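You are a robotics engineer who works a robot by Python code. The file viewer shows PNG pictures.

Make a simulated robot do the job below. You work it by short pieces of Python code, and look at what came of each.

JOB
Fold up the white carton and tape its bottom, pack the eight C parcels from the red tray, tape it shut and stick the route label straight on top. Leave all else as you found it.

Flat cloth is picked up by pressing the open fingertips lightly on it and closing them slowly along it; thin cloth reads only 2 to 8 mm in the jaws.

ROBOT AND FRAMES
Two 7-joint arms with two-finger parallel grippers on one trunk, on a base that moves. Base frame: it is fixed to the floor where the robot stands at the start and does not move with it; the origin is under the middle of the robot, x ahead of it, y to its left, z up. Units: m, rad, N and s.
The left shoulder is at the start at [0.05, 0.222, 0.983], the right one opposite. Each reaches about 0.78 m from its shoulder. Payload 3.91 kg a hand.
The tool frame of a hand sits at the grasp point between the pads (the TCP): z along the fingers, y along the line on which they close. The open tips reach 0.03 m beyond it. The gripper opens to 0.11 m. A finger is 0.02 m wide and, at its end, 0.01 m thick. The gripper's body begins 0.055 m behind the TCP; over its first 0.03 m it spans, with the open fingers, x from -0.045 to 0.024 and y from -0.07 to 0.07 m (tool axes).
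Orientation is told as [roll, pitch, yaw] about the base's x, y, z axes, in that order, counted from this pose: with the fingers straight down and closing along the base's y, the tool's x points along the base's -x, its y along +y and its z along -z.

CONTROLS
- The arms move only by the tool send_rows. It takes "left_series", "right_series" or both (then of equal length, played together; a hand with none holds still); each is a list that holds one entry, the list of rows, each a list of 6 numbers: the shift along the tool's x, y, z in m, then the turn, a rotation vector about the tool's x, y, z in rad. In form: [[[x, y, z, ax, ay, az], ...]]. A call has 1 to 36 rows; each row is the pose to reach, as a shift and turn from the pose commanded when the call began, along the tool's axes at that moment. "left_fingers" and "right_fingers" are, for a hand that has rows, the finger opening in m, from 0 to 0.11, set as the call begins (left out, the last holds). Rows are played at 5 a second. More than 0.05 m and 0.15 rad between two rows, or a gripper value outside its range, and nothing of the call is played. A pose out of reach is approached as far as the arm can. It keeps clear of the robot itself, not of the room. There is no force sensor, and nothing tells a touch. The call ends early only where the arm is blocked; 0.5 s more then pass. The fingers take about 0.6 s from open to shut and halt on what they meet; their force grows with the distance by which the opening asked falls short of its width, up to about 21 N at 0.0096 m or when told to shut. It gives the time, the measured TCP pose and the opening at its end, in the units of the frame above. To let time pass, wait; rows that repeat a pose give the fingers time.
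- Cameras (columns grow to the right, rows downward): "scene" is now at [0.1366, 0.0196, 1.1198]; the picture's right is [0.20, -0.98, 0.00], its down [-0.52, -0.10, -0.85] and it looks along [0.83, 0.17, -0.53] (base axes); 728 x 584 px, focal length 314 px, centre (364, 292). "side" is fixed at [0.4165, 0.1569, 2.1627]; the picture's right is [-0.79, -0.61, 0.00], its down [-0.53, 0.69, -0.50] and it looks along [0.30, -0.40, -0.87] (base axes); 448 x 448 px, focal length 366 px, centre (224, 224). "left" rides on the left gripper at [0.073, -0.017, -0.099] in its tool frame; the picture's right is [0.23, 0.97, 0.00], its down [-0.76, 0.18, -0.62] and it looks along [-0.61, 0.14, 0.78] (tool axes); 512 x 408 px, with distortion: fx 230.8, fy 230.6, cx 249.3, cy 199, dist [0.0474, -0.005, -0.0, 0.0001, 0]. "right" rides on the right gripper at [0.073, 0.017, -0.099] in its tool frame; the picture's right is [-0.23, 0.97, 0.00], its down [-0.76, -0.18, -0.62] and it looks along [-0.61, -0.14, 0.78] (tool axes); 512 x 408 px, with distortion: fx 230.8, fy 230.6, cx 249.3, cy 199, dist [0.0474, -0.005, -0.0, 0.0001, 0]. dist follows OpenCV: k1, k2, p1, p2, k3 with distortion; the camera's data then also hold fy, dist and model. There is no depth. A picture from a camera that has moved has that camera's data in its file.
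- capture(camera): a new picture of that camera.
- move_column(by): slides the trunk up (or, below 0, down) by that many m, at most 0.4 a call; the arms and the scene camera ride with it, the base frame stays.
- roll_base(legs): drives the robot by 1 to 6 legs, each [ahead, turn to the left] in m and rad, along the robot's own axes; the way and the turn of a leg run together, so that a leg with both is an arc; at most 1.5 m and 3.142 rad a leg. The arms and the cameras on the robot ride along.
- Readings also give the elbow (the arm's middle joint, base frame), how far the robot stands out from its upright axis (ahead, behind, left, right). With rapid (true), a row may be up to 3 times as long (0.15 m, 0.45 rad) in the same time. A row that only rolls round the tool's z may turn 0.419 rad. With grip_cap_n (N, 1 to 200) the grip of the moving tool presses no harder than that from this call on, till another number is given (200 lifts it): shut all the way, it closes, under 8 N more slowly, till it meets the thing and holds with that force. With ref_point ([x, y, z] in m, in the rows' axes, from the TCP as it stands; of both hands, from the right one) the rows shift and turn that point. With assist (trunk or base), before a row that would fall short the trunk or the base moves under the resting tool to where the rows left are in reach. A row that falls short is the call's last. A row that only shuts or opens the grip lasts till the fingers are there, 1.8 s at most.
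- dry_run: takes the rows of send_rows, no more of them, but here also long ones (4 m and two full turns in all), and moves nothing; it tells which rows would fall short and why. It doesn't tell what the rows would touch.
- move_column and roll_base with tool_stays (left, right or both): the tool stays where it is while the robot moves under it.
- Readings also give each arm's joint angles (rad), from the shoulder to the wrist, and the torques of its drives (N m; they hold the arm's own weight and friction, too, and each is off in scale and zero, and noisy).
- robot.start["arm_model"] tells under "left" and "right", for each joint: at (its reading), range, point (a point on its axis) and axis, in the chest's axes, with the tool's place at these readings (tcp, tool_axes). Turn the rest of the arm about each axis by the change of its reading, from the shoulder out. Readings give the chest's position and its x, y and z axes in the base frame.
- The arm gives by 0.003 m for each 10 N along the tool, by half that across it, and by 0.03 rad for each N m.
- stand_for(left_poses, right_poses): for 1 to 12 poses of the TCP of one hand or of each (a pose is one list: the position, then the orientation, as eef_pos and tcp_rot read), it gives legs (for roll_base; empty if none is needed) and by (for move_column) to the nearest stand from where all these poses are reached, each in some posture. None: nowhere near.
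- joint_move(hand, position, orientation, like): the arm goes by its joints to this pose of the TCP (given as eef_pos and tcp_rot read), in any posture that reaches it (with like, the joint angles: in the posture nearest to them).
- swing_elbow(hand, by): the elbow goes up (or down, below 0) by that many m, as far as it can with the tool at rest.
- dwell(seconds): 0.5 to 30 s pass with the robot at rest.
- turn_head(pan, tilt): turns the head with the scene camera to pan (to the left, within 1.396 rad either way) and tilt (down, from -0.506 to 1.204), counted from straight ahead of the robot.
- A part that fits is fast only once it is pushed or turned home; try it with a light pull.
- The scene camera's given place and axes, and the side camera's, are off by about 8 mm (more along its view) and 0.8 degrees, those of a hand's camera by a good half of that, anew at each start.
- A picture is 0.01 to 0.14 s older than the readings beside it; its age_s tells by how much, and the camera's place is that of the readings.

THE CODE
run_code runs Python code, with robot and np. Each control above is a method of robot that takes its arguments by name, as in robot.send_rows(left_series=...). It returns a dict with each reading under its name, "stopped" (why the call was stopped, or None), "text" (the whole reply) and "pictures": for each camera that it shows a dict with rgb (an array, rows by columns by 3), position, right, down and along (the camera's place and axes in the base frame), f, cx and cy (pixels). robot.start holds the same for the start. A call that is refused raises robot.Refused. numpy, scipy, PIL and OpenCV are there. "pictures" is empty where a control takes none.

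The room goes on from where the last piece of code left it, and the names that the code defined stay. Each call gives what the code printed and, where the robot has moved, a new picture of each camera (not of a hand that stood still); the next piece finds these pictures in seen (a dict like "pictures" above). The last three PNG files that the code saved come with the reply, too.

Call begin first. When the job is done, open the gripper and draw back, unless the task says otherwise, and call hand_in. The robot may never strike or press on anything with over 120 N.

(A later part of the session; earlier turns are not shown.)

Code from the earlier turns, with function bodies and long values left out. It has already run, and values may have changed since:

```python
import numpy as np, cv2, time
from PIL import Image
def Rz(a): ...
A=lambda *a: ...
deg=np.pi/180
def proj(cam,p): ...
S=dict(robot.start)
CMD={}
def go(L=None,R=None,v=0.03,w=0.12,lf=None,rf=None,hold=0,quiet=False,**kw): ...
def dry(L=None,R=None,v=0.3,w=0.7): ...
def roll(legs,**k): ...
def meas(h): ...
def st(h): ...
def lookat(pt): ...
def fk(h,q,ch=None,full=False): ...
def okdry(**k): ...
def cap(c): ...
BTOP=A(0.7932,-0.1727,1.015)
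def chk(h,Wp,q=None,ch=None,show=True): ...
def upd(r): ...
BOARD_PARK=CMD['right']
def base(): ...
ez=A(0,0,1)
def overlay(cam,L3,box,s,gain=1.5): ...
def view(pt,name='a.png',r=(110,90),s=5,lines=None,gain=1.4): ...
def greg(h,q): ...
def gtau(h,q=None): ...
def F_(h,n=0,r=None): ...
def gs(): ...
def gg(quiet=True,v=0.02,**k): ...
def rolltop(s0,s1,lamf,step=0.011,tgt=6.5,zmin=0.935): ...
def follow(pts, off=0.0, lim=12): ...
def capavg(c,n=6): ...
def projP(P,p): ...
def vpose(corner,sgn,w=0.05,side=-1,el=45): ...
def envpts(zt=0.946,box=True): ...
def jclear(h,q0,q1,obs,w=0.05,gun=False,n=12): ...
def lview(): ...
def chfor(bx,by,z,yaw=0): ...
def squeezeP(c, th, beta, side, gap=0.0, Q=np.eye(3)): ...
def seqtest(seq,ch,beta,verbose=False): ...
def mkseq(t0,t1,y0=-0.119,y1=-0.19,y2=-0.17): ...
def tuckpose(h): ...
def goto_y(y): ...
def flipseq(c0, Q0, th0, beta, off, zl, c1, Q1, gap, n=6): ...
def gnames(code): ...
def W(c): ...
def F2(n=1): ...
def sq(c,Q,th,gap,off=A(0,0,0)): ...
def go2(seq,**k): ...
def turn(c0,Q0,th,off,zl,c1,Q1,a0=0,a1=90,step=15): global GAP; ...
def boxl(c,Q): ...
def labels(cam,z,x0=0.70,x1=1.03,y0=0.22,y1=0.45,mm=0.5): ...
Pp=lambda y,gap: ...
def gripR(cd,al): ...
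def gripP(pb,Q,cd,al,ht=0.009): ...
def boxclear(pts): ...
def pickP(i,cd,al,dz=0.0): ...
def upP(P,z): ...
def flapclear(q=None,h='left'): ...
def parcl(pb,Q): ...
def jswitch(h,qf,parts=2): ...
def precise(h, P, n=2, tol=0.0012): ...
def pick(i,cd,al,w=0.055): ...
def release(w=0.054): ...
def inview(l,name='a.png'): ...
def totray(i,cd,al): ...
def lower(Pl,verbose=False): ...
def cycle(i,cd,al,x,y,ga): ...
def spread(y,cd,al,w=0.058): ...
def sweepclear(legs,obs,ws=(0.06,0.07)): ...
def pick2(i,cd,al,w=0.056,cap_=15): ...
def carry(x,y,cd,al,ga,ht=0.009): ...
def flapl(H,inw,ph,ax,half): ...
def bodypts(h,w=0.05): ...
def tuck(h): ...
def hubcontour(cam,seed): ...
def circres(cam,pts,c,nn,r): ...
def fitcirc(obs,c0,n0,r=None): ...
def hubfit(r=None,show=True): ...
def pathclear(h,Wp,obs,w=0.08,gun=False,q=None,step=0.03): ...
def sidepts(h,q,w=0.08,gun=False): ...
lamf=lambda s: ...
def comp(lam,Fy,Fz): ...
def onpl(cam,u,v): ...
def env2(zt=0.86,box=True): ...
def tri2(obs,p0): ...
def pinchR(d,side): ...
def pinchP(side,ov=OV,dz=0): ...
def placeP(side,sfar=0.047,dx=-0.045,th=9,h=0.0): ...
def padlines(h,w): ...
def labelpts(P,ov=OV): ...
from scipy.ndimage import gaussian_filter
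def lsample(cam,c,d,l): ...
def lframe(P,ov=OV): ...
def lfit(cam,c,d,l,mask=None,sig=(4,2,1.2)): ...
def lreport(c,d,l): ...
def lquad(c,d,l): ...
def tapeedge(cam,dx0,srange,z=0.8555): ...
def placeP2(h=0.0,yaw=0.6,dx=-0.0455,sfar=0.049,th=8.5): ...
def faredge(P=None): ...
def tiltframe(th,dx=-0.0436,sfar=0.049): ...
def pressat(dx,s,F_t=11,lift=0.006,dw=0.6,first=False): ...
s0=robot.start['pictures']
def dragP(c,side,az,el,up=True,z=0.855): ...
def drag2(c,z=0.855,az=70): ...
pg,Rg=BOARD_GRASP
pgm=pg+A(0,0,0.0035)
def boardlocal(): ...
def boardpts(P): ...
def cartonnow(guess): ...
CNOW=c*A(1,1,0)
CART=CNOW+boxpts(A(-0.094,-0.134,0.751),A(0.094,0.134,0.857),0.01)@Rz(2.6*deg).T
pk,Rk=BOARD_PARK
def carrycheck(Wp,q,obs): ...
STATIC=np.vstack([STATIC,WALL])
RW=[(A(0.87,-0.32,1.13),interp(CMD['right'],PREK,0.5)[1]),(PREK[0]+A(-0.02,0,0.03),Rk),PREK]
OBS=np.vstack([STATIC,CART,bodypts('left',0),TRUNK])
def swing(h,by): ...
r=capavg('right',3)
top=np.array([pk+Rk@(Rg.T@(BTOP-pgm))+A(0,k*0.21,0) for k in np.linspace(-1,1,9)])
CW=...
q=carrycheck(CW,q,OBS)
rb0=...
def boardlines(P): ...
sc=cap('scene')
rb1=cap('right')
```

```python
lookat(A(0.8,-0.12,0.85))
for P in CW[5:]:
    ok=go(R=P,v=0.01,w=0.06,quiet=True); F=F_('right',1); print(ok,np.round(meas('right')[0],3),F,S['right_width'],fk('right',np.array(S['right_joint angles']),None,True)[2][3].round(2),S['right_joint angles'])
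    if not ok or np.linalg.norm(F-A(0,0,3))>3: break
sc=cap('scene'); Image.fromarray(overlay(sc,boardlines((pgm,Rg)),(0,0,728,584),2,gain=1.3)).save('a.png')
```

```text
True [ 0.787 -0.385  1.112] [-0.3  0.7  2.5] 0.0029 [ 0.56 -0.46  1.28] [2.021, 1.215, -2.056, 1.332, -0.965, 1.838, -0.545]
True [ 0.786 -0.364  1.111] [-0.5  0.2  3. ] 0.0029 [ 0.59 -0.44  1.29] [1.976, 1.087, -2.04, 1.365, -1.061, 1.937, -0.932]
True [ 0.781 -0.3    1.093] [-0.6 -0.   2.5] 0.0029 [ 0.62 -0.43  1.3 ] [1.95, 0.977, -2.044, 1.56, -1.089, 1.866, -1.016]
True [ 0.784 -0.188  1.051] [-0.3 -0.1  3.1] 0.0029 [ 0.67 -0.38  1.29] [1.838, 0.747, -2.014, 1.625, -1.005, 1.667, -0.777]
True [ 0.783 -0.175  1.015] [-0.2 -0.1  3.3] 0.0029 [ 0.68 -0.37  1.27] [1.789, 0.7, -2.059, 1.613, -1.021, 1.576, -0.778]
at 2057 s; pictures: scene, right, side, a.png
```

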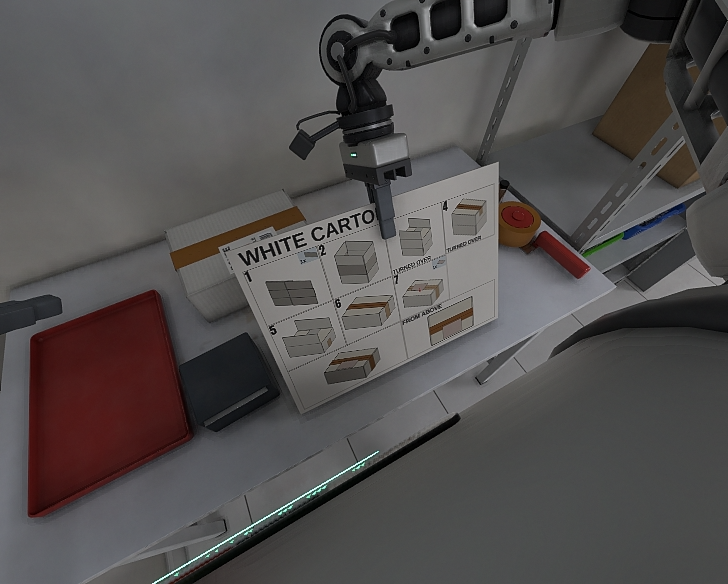

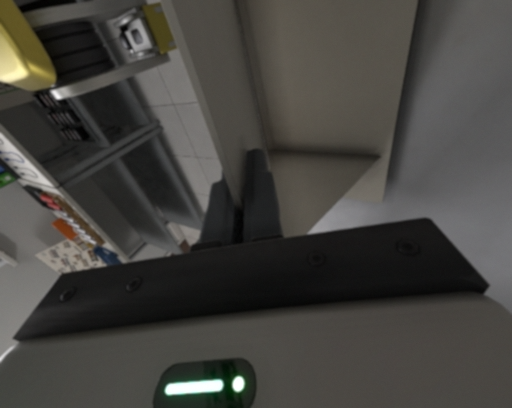

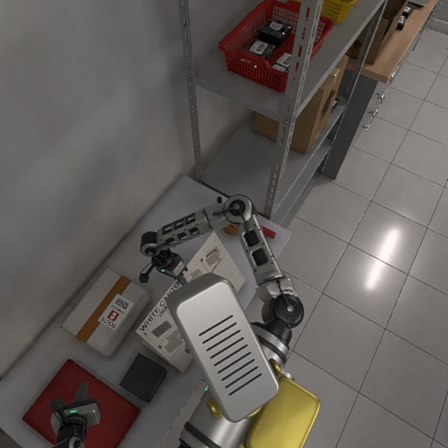

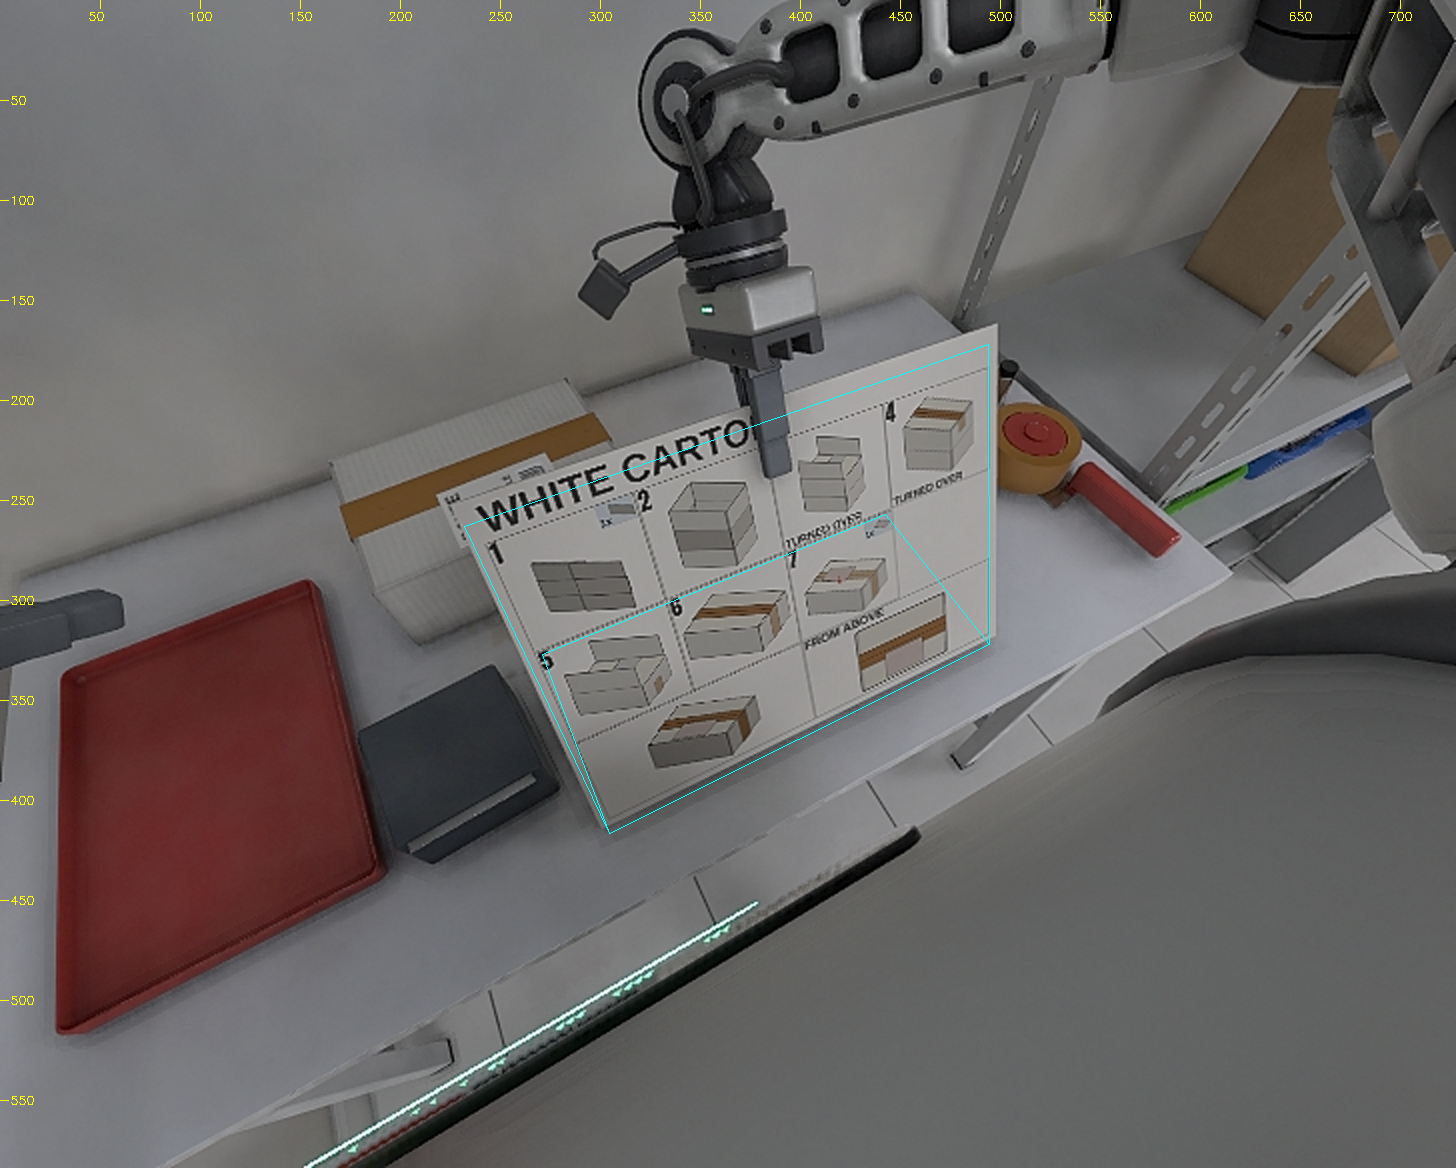

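```python
down=False
for dz in (0.010,0.006,0.004,0.0025,0.001,-0.0005,-0.002,-0.0035):
    go(R=(pg+A(-0.001,0,dz),Rg),v=0.004,quiet=True); F=F_('right',1); print(dz,np.round(meas('right')[0]-pg,4),F)
    if F[2]<0.3: down=True; break
if down:
    go(R=CMD['right'],rf=0.012,hold=3,quiet=True); go(R=CMD['right'],rf=0.045,hold=3); print(F_('right',1))
    RW=[(pg-Rg[:,2]*0.075,Rg),(A(0.80,-0.20,1.11),Rg)]
    if okdry(R=RW): go(R=RW,v=0.01)
sd=cap('side')
Image.fromarray(np.hstack([s0['side']['rgb'][120:,0:320],sd['rgb'][120:,0:320]])).resize((1600,820),Image.LANCZOS).save('b.png')
sc=cap('scene'); Image.fromarray(overlay(sc,boardlines((pgm,Rg)),(0,0,728,584),2,gain=1.3)).save('a.png')
```

```text
0.01 [ 0.0004 -0.0004  0.0133] [-0.5  0.2  2.8]
0.006 [0.0008 0.0006 0.009 ] [-0.5  0.1  2.9]
0.004 [-0.0001  0.0005  0.0072] [-0.6  0.2  2.7]
0.0025 [0.001  0.0017 0.0048] [-0.3  0.1  3.2]
0.001 [-0.      0.0013  0.0021] [-0.4  0.3  2. ]
-0.0005 [-0.0002  0.0009  0.0021] [-0.2  0.4  1.3]
-0.002 [0.     0.0009 0.0019] [-0.3  0.6 -2.1]
R p=[ 0.7823 -0.172   0.9928] z=[-0.5   0.01 -0.87] y=[ 0.87 -0.01 -0.5 ] w=0.0446 err=[0.8 0.5 2.5] 0.005 q=[ 1.74  0.68 -2.07  1.6  -1.04  1.54 -0.78] el=[ 0.69 -0.36  1.26]
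[-0.1  0.1  0. ]
R p=[ 0.7999 -0.1988  1.1128] z=[-0.5   0.01 -0.87] y=[ 0.87 -0.01 -0.5 ] w=0.0446 err=[-0.1  1.2  2.8] 0.005 q=[ 1.94  0.74 -1.98  1.53 -0.94  1.82 -0.82] el=[ 0.67 -0.38  1.31]
at 2071 s; pictures: scene, right, side, b.png, a.png
```

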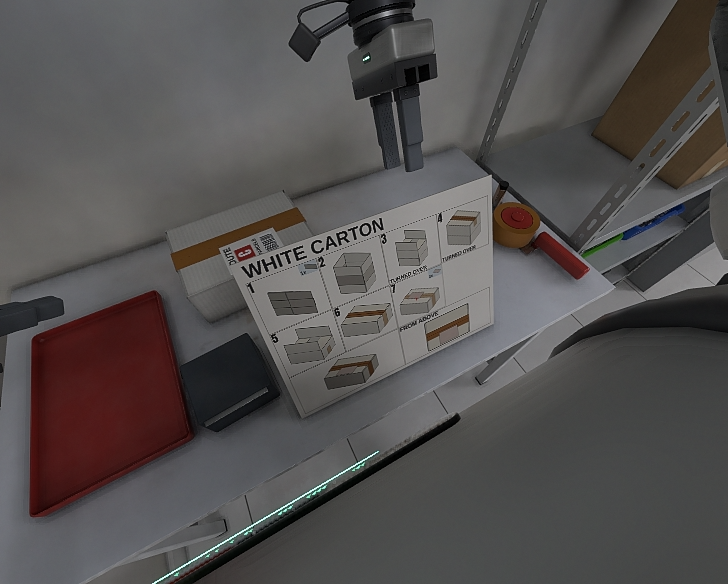

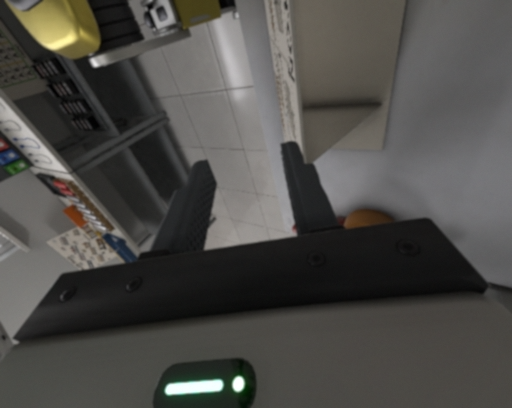

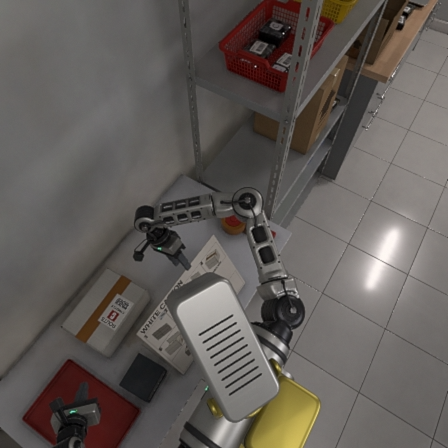

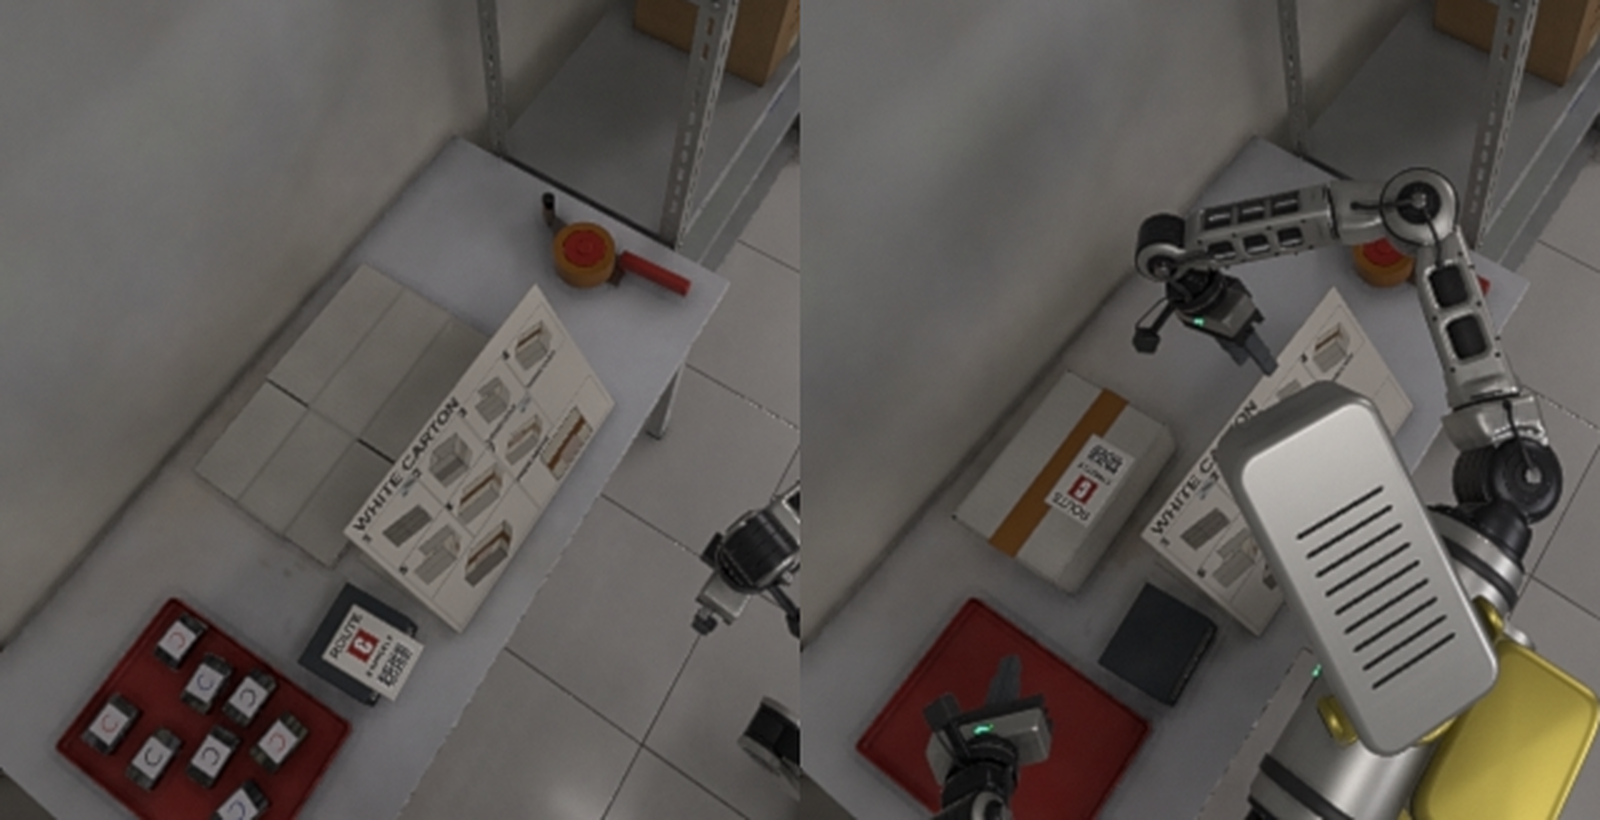

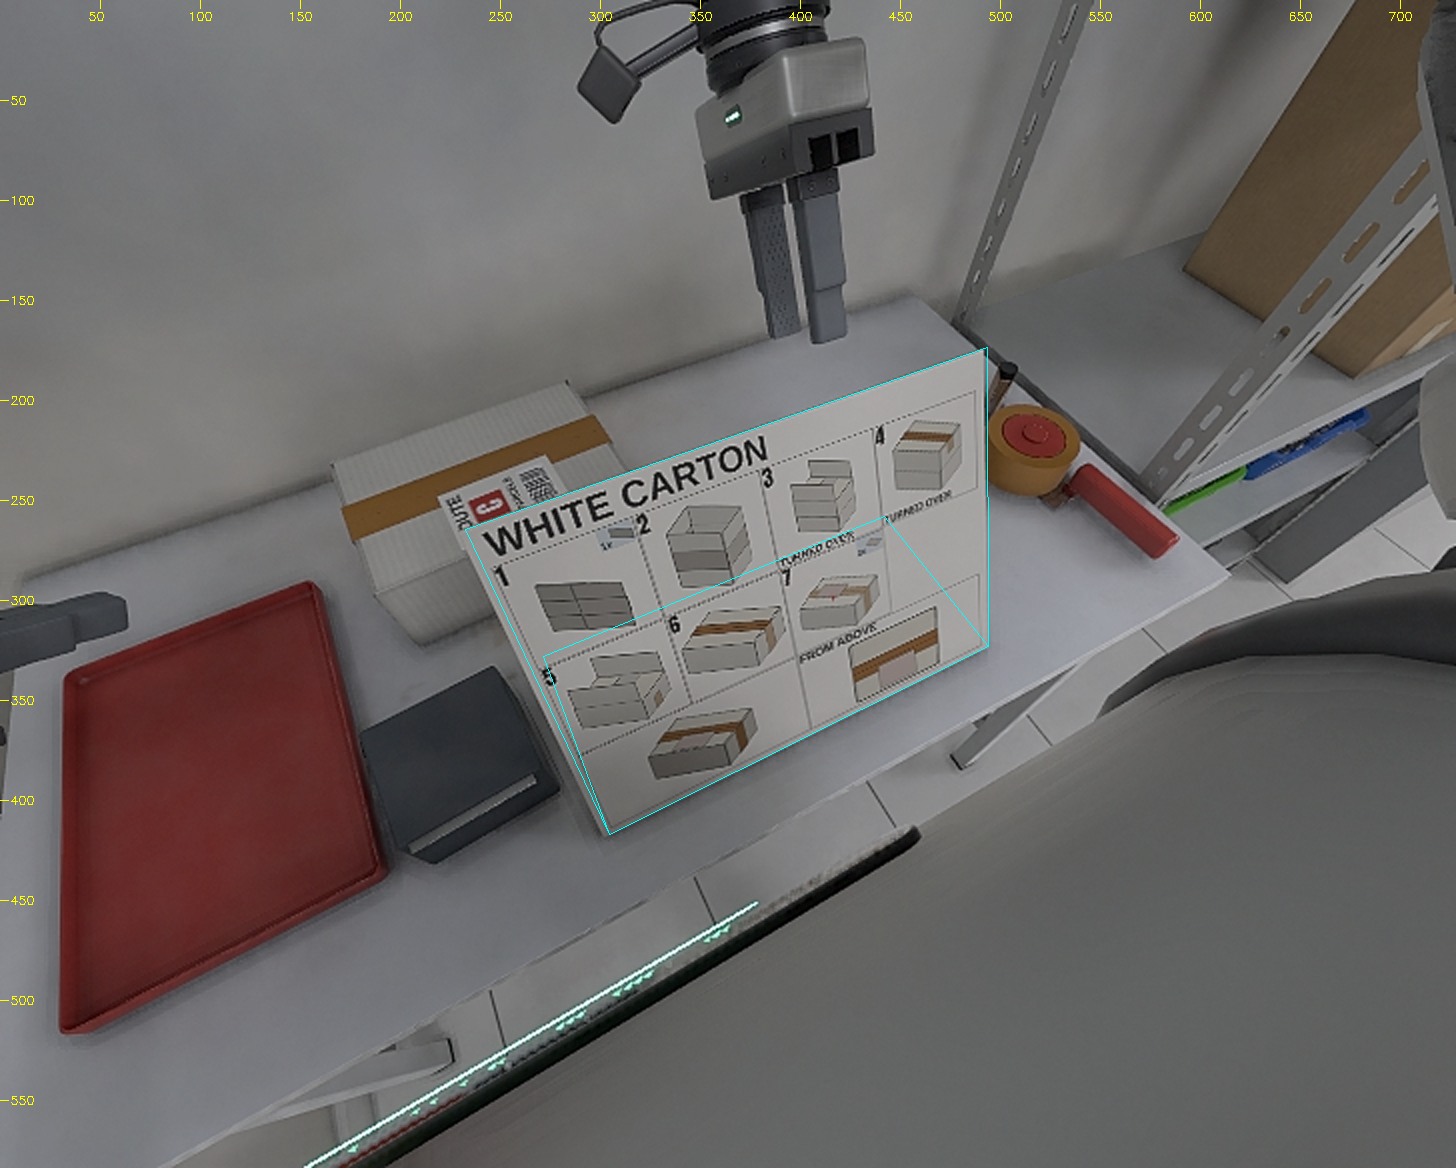

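```python
go(L=CMD['left'],R=CMD['right'],lf=0.1,rf=0.08,hold=3,quiet=True)
l=capavg('left',3); uv=proj(l,CNOW+ez*0.83); print(uv)
Image.fromarray(overlay(l,[],(100,0,440,200),4,gain=1.5)).save('c.png')
b=base(); print(sweepclear([[0.03-b[0],0]],np.vstack([STATIC,CART,boardpts((pgm,Rg))]),(0.1,0.08)))
roll([[0.03-b[0],0]]); print(base(),F2())
lookat(A(0.85,-0.1,0.8)); robot.dwell(seconds=3)
sd=capavg('side',3)
d=np.abs(gaussian_filter(sd['rgb'].astype(float),(1,1,0))-gaussian_filter(s0['side']['rgb'].astype(float),(1,1,0))).max(2)
Image.fromarray(np.hstack([s0['side']['rgb'],sd['rgb'],np.repeat(np.clip(d*4,0,255).astype(np.uint8)[...,None],3,2)])).resize((2016,672),Image.LANCZOS).save('b.png')
sc=capavg('scene',3); Image.fromarray(sc['rgb']).resize((1456,1168),Image.LANCZOS).save('a.png')
```

```text
[268.3667  54.1945]
([0.048], array([ 0.03 ,  0.037, -0.005]))
base [0.0315, 0.0414, 0.086] [0.558, 0.293, 0.444, 0.481]
[ 0.035   0.0385 -0.0013] (array([-0.1, -0. ,  0.2]), array([0.1, 0.1, 0.2]))
at 2079 s; pictures: scene, right, left, side, c.png, a.png
```

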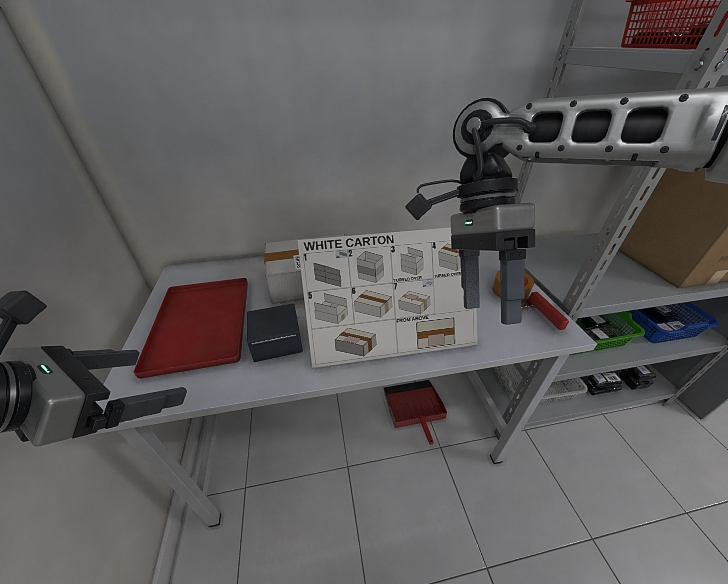

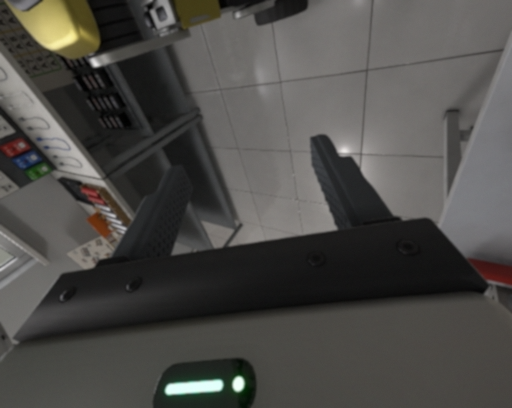

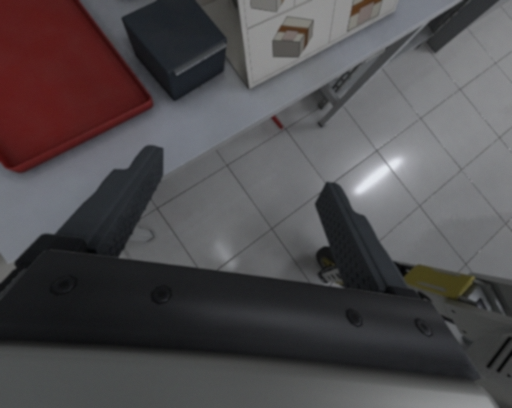

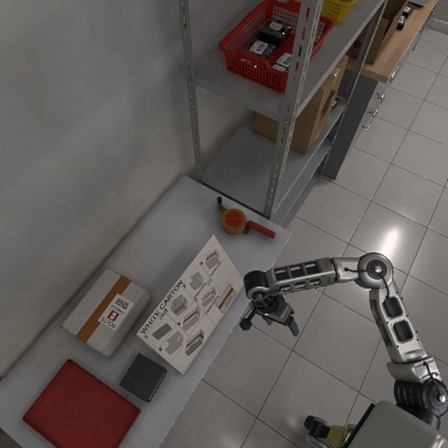

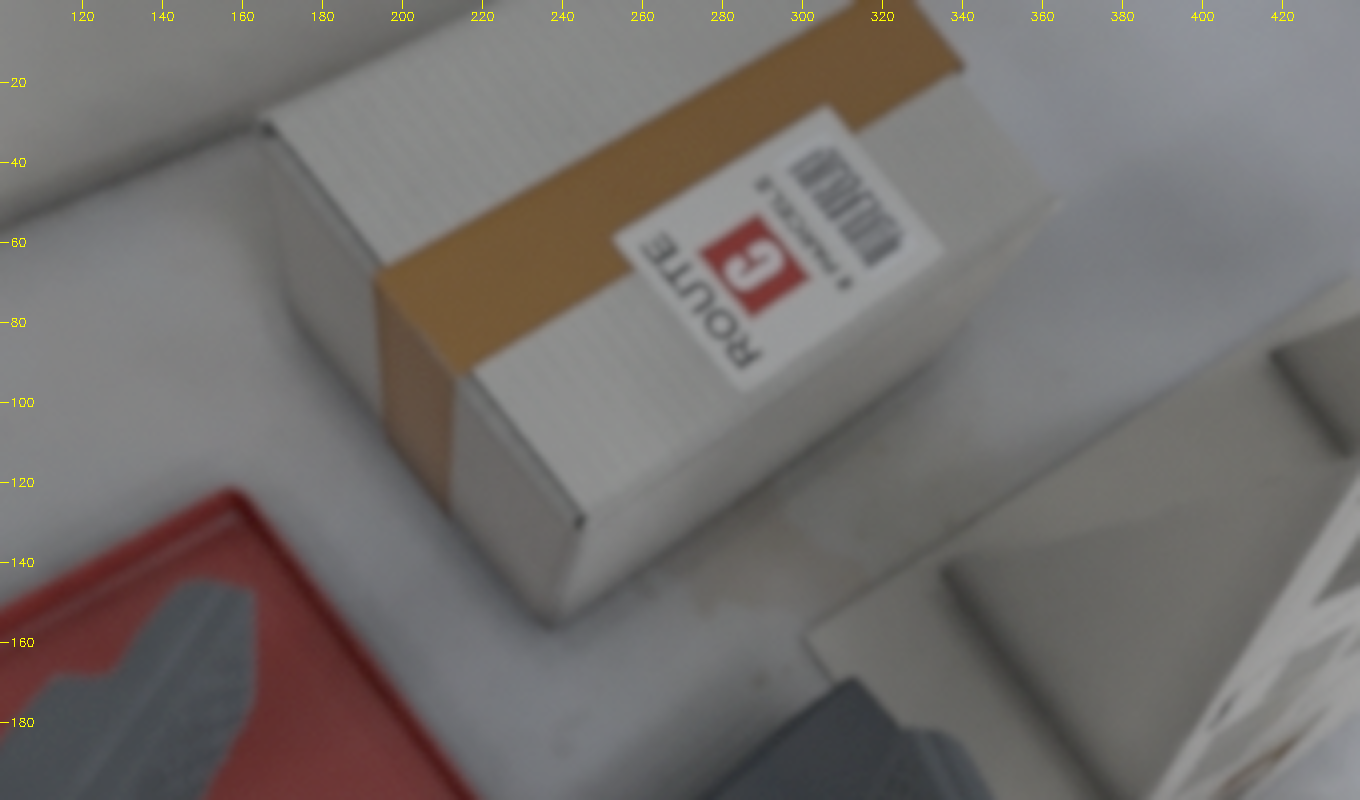

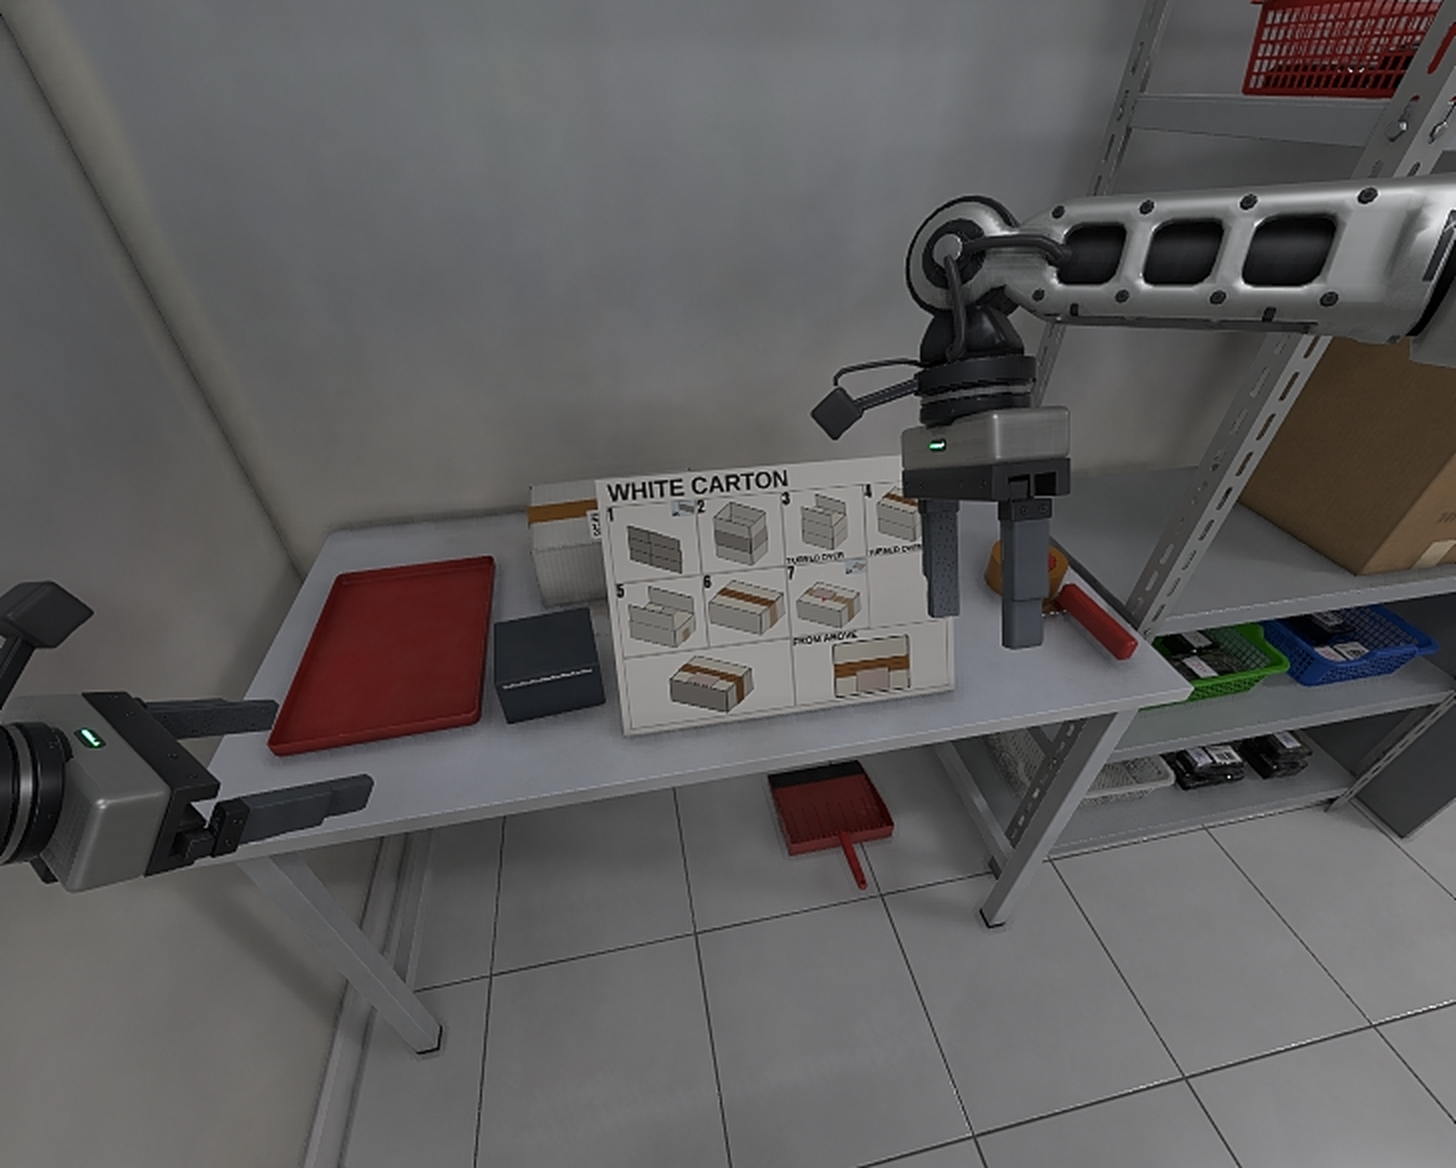

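```python
Image.fromarray(np.hstack([s0['side']['rgb'],sd['rgb']])).resize((1568,784),Image.LANCZOS).save('b.png')
Image.fromarray(np.clip(d*4,0,255).astype(np.uint8)).resize((896,896),Image.LANCZOS).save('c.png')
```

```text
at 2079 s; pictures: b.png, c.png
```

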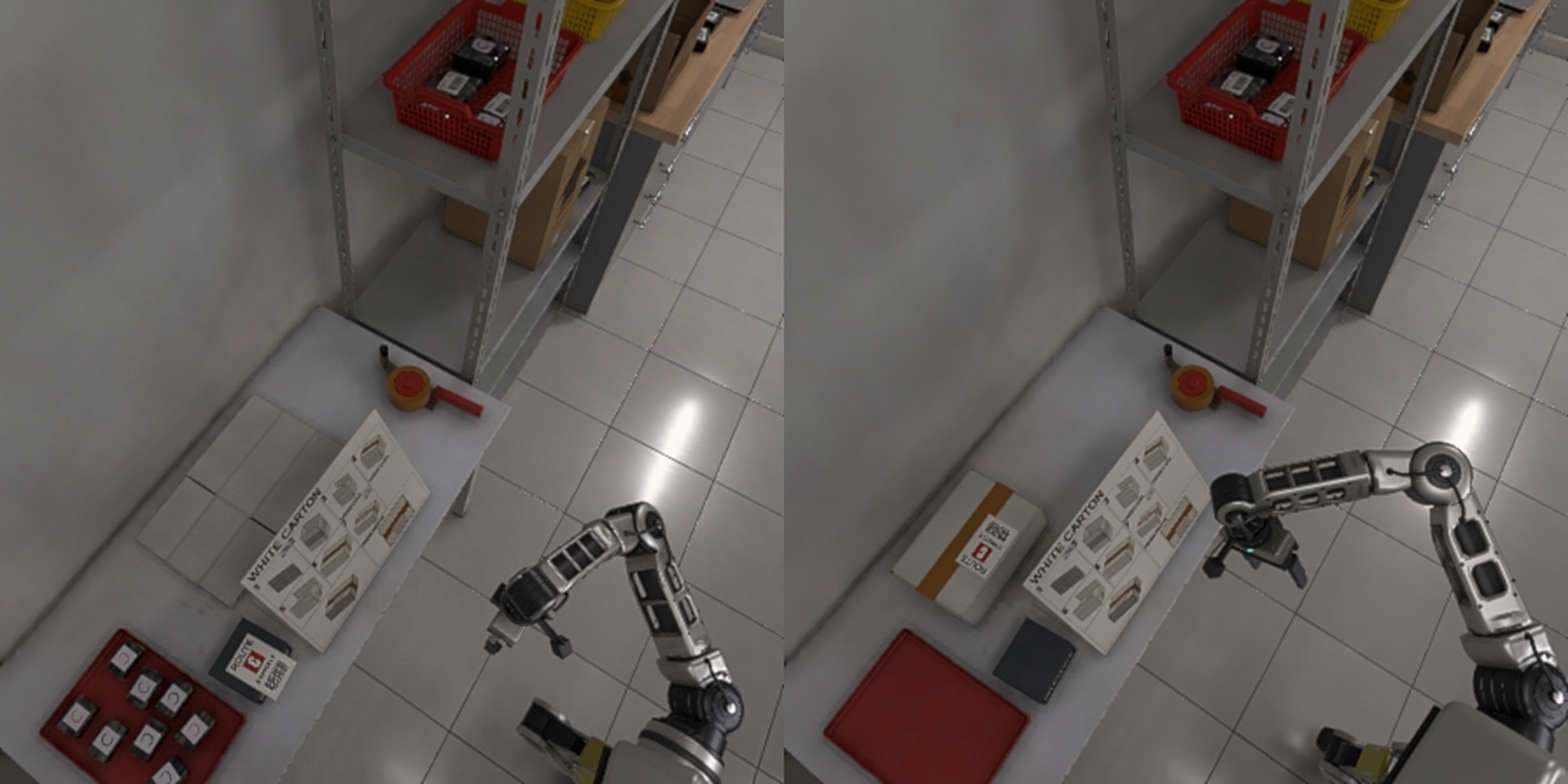

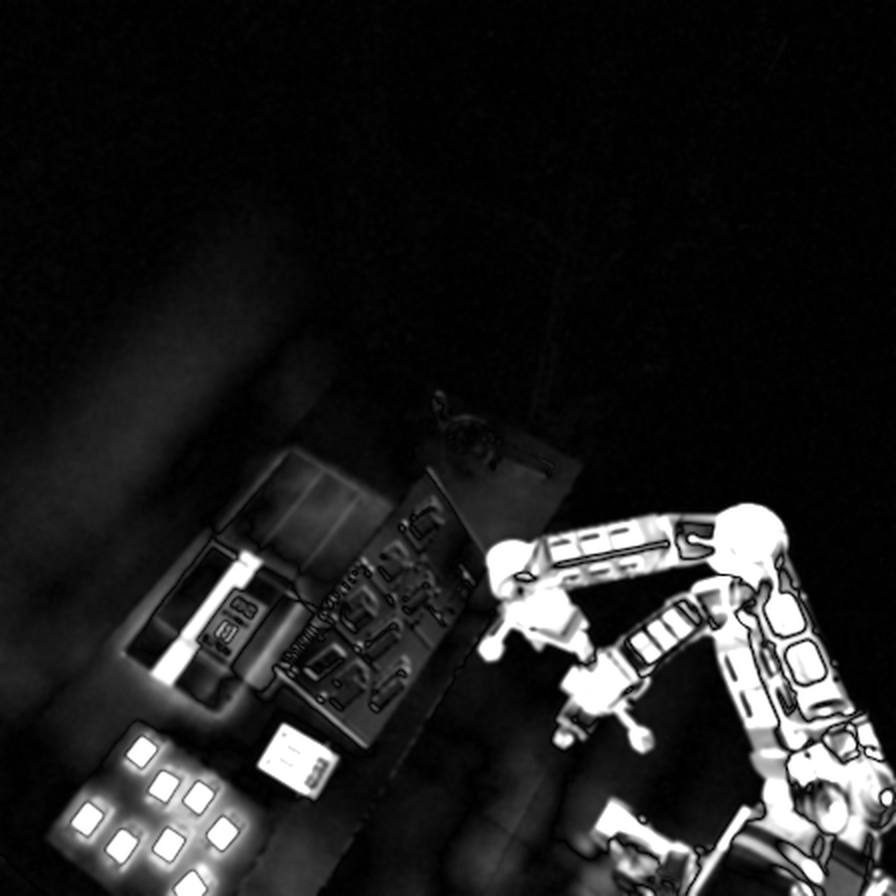

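Request:
hand_in()

```text
Handed in.
```

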